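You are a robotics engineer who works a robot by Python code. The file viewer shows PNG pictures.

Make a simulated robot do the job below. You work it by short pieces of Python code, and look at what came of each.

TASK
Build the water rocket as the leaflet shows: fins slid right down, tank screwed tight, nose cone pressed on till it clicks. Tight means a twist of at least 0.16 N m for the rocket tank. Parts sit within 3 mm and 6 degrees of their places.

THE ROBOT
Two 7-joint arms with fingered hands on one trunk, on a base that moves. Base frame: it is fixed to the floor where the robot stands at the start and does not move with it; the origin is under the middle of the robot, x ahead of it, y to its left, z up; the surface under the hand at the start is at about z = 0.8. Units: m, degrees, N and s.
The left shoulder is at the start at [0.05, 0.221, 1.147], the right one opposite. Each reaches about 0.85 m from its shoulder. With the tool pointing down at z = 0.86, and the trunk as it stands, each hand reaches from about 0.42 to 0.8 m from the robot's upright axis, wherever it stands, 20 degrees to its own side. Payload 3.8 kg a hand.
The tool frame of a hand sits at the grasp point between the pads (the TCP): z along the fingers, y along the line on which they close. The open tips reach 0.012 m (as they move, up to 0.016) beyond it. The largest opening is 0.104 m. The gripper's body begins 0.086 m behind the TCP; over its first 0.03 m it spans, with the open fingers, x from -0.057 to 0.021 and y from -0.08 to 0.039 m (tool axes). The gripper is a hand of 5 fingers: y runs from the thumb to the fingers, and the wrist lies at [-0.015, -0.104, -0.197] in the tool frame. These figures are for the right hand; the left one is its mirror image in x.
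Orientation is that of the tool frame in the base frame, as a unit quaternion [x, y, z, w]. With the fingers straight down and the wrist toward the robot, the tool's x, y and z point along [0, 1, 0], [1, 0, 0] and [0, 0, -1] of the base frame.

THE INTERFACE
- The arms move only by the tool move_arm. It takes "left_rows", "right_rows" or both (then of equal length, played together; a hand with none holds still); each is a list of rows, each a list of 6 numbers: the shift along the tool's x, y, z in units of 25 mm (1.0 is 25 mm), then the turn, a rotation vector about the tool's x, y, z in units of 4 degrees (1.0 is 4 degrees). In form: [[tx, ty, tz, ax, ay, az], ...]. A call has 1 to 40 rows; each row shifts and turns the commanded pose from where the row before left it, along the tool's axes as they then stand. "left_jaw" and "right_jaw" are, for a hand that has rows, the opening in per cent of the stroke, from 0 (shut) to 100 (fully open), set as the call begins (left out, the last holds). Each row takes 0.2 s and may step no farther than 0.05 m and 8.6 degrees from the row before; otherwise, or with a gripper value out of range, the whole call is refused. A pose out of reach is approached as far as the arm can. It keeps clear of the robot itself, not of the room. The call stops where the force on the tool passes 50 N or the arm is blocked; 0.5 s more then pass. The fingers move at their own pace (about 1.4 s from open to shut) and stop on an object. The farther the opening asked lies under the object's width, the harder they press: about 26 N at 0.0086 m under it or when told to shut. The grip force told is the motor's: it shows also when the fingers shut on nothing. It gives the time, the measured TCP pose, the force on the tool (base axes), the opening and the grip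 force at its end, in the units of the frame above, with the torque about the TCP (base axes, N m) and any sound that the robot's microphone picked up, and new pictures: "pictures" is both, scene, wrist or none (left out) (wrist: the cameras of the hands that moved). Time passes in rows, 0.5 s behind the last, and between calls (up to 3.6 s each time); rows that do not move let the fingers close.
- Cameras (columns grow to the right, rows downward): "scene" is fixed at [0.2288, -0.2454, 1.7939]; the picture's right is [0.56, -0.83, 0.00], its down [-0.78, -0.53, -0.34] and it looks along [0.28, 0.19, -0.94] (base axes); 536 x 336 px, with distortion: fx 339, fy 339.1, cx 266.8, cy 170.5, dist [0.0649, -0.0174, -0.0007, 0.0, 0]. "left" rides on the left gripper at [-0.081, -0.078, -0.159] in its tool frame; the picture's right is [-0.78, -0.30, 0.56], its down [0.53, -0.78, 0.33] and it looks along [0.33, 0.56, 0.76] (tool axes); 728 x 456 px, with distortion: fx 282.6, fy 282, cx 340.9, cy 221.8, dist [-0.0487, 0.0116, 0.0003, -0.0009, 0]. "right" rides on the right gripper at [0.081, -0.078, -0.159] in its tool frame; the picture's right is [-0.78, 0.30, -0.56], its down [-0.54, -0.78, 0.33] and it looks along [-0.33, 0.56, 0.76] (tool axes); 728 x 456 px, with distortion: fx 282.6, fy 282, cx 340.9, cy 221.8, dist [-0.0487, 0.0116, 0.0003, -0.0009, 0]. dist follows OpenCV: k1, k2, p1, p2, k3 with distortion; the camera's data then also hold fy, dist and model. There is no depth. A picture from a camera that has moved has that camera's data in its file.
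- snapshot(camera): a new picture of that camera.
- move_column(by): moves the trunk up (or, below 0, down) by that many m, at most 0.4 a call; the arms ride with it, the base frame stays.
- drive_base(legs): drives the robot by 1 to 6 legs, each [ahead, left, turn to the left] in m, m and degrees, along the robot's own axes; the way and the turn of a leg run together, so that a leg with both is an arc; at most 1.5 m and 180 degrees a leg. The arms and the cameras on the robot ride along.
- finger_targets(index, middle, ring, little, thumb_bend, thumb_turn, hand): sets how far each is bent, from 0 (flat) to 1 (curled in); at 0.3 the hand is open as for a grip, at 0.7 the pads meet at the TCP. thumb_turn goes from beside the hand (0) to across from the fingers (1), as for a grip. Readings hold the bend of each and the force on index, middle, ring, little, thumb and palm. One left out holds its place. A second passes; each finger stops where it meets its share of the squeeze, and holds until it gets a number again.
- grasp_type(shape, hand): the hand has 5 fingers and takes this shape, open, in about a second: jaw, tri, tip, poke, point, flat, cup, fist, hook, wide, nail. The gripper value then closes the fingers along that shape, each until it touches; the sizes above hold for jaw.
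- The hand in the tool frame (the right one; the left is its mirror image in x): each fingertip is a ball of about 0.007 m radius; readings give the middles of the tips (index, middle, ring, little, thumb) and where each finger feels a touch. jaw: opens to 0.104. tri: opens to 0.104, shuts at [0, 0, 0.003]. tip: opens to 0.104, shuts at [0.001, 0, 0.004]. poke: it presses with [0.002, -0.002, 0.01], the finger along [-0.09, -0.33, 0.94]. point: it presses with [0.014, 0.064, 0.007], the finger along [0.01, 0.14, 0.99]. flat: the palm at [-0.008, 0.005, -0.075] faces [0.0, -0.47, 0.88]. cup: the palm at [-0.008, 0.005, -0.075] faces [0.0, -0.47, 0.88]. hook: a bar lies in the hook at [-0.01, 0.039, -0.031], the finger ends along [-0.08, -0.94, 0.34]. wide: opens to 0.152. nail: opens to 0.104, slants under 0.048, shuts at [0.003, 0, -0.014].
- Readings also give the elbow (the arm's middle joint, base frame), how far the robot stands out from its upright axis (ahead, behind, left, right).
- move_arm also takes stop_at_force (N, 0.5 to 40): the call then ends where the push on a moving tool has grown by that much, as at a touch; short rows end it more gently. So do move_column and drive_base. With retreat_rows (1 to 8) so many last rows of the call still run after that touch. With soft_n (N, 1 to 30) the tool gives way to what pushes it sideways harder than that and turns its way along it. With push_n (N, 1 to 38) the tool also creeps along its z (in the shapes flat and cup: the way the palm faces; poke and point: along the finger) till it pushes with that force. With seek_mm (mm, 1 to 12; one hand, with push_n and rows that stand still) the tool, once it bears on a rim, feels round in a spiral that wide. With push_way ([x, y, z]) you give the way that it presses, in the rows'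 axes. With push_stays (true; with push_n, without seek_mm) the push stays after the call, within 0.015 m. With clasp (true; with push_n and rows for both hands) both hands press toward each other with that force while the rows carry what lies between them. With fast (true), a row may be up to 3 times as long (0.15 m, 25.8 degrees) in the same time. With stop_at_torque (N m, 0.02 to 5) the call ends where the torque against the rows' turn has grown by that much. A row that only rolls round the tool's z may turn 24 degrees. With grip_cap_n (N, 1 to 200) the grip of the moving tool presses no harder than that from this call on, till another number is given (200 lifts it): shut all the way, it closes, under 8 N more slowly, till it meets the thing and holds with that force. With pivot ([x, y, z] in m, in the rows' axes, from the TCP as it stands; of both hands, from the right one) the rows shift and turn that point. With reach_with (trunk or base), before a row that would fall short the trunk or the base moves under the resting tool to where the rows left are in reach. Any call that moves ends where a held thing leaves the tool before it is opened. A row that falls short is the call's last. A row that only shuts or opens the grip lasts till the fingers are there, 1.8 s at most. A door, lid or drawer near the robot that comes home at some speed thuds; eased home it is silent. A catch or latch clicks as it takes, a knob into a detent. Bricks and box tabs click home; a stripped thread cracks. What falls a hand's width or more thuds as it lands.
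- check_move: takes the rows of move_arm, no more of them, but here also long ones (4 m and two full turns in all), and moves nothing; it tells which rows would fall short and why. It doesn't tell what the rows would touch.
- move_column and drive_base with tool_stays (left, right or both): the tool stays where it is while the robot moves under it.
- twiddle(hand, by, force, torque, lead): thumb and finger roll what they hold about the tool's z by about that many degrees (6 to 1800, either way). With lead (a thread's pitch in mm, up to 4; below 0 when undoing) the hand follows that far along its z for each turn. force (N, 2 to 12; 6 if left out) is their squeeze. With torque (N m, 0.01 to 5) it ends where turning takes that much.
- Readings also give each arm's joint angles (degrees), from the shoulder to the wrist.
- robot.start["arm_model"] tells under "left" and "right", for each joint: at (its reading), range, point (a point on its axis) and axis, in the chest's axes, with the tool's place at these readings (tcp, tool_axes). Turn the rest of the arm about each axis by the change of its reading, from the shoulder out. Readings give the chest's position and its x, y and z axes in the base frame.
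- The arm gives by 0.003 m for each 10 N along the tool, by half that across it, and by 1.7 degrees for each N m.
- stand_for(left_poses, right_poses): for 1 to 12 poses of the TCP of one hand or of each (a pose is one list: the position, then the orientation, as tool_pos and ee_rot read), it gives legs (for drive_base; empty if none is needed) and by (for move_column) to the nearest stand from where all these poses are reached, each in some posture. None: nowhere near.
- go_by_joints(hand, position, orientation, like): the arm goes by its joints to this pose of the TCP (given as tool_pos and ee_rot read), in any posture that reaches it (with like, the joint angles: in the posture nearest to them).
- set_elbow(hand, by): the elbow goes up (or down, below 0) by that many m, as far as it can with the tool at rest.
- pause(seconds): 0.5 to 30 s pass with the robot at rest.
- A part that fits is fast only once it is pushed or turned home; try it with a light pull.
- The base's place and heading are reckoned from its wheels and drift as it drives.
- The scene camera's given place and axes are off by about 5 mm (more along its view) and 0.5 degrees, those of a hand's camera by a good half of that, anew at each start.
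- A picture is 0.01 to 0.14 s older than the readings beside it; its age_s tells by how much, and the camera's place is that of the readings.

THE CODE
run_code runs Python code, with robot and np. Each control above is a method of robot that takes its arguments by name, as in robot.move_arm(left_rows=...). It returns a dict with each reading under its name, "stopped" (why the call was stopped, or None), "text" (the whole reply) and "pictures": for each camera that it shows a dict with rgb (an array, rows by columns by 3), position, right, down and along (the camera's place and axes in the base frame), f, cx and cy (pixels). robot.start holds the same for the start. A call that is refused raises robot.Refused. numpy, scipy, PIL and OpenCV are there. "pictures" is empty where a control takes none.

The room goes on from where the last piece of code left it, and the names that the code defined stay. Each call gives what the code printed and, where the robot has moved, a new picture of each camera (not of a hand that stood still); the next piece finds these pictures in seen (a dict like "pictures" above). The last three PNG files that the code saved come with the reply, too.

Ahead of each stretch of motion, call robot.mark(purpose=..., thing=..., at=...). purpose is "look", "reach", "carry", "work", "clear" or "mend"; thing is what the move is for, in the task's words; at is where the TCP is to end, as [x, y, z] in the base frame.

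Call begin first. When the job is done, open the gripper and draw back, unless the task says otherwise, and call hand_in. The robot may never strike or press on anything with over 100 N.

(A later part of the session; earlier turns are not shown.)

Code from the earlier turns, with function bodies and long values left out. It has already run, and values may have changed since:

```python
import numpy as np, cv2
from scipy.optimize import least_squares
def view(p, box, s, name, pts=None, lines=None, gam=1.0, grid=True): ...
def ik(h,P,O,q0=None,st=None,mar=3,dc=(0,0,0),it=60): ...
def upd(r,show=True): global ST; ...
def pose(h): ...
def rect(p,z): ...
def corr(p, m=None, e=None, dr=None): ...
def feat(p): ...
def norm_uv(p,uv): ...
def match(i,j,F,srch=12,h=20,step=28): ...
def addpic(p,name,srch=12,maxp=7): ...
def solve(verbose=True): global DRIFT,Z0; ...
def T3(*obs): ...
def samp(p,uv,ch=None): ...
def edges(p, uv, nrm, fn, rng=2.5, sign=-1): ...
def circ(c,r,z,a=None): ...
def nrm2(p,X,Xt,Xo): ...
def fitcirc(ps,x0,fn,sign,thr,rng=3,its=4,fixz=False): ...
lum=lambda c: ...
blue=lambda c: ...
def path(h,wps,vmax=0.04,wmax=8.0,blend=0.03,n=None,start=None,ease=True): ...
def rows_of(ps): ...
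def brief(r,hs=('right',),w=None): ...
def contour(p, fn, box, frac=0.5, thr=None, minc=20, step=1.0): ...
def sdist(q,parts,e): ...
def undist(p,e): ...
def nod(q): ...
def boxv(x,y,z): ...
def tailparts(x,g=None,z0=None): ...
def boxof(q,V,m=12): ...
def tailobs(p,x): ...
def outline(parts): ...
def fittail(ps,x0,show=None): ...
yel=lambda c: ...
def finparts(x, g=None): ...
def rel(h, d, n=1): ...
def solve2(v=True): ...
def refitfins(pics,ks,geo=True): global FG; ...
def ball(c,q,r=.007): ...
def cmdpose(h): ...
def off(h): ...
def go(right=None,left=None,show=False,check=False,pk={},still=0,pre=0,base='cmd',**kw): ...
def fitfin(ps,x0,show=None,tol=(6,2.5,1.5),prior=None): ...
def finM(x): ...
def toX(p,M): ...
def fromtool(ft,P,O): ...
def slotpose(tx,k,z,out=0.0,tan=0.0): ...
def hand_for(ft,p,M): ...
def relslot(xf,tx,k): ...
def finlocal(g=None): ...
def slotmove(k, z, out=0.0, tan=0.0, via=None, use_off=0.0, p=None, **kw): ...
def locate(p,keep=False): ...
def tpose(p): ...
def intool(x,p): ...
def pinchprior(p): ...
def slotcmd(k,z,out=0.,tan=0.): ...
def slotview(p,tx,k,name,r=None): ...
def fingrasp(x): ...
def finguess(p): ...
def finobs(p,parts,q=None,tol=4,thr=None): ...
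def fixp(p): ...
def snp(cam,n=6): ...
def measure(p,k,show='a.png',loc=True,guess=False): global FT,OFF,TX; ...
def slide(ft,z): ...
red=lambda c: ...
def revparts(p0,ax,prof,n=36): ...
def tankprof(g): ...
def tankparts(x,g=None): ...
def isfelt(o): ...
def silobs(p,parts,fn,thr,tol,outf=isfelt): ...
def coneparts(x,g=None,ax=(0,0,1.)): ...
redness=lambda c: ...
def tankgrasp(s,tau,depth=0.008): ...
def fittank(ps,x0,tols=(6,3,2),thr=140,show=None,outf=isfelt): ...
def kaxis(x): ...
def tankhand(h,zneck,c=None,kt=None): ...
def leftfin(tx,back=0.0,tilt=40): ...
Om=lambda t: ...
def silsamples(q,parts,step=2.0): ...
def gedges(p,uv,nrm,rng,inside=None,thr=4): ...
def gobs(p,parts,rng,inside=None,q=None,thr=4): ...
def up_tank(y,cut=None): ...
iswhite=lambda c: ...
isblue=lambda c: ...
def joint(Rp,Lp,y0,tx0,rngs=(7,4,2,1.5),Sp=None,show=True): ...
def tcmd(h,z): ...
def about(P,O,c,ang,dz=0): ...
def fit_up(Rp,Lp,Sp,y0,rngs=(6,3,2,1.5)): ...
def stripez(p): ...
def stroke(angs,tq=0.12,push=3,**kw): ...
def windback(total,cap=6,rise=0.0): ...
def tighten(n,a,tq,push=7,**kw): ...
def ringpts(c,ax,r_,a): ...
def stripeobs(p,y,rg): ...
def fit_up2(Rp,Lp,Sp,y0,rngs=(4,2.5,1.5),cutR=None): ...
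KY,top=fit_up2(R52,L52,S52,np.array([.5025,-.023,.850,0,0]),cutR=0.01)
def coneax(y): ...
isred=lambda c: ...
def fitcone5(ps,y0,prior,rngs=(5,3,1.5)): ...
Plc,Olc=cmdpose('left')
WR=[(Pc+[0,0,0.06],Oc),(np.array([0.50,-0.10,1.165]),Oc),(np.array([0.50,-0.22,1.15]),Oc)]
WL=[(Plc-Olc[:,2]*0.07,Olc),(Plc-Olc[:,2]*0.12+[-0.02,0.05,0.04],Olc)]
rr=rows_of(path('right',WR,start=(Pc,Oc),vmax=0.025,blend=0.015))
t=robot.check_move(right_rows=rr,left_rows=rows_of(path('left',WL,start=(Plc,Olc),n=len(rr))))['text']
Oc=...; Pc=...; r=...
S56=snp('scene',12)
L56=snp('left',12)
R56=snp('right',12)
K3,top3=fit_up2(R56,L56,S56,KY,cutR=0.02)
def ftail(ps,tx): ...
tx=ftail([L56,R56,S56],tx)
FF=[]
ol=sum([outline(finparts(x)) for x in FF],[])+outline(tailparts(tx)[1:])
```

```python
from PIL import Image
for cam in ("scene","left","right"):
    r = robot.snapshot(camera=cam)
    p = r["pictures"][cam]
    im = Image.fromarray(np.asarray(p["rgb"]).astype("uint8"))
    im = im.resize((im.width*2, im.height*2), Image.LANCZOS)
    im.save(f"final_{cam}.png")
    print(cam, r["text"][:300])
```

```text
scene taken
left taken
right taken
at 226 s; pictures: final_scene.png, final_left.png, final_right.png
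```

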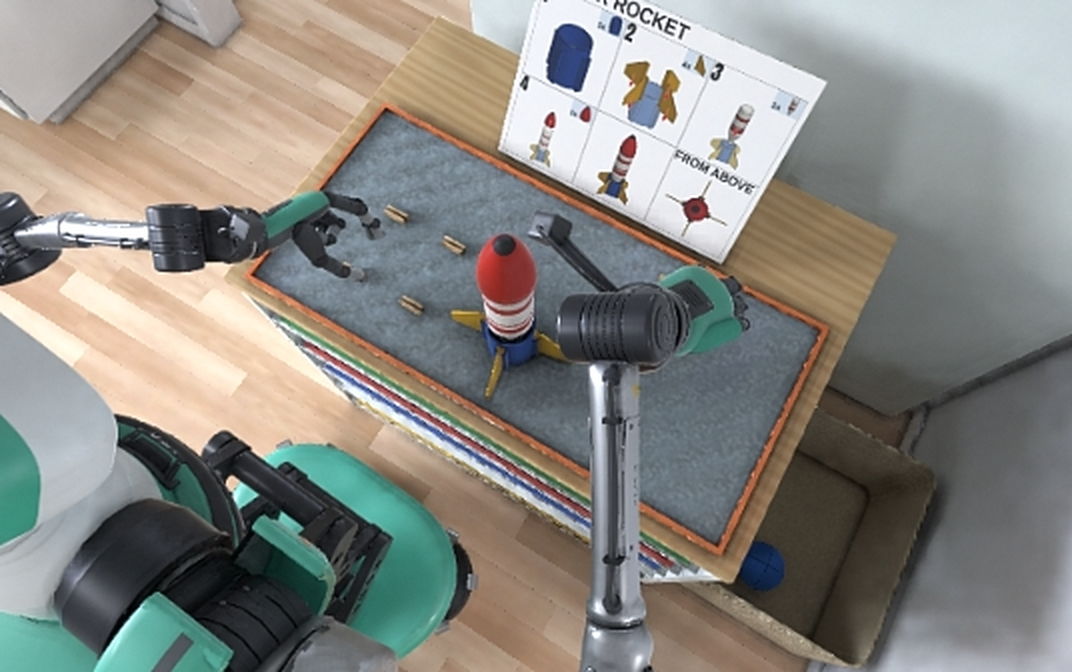

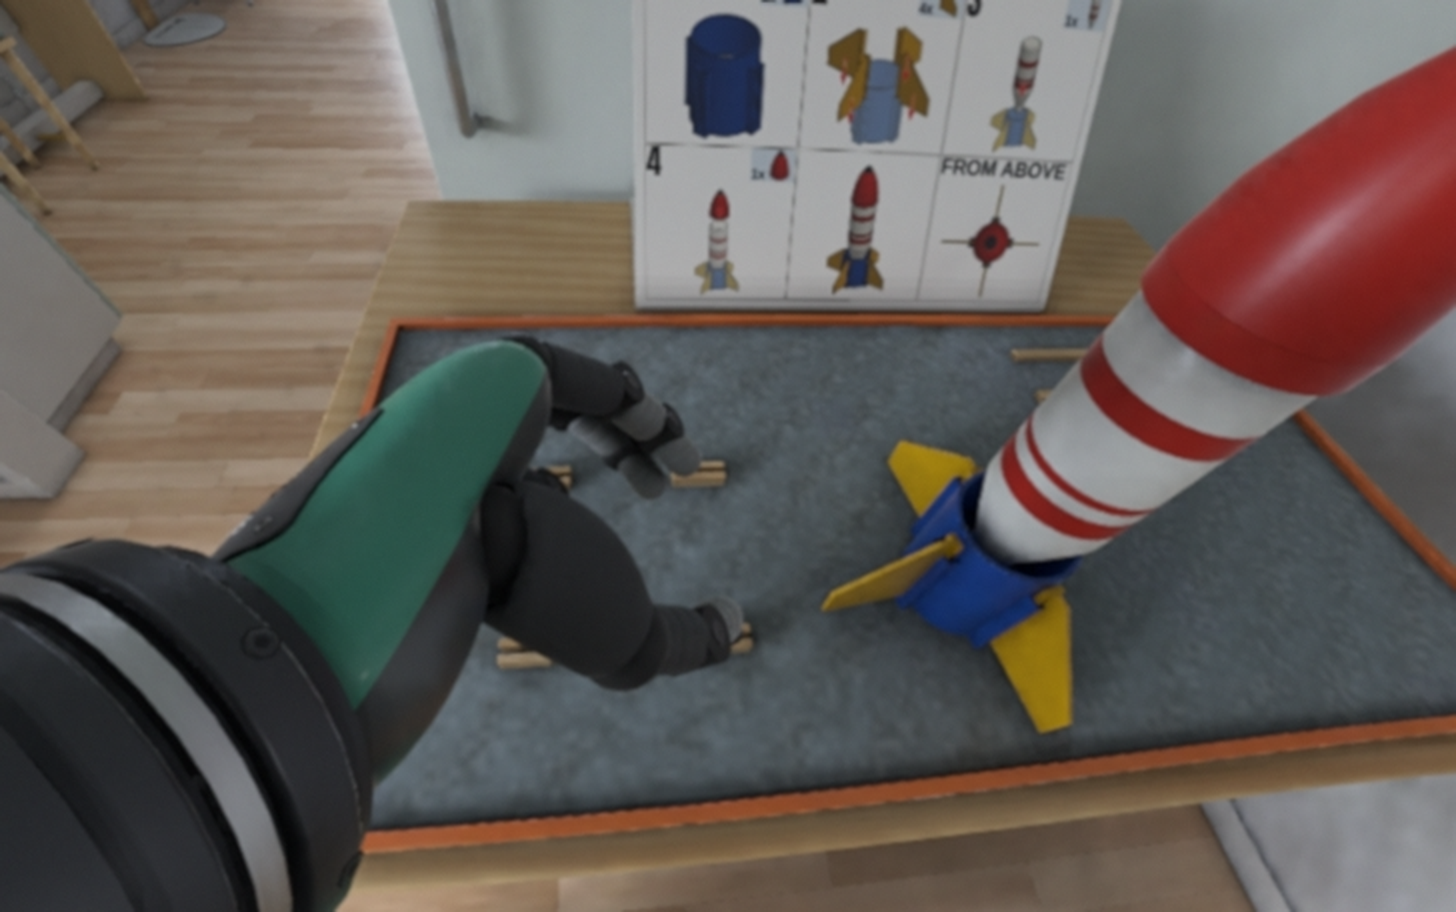

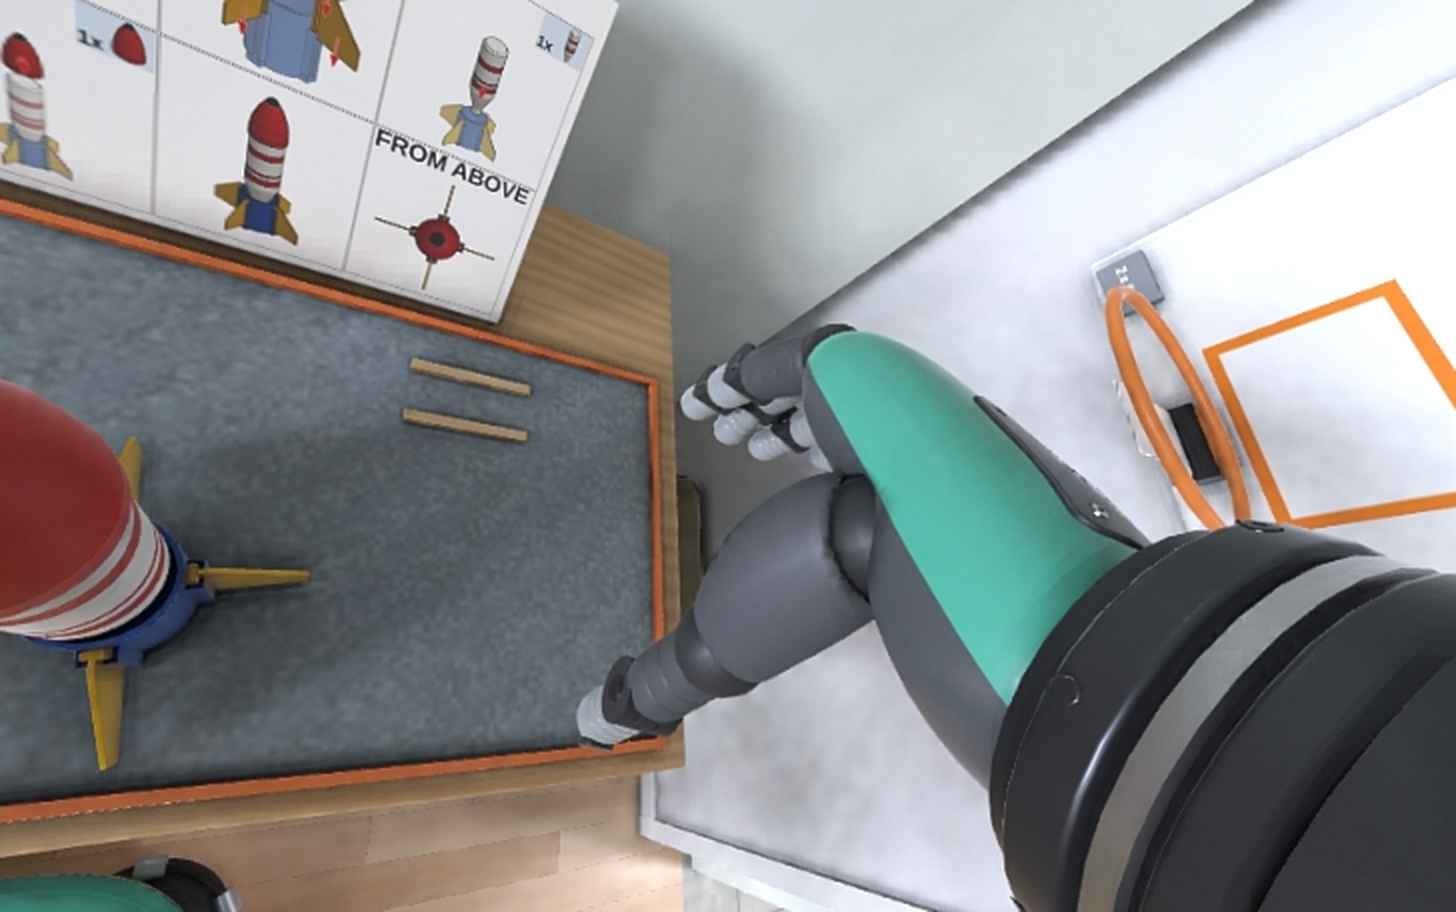

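Request:
hand_in()

```text
Handed in.
```

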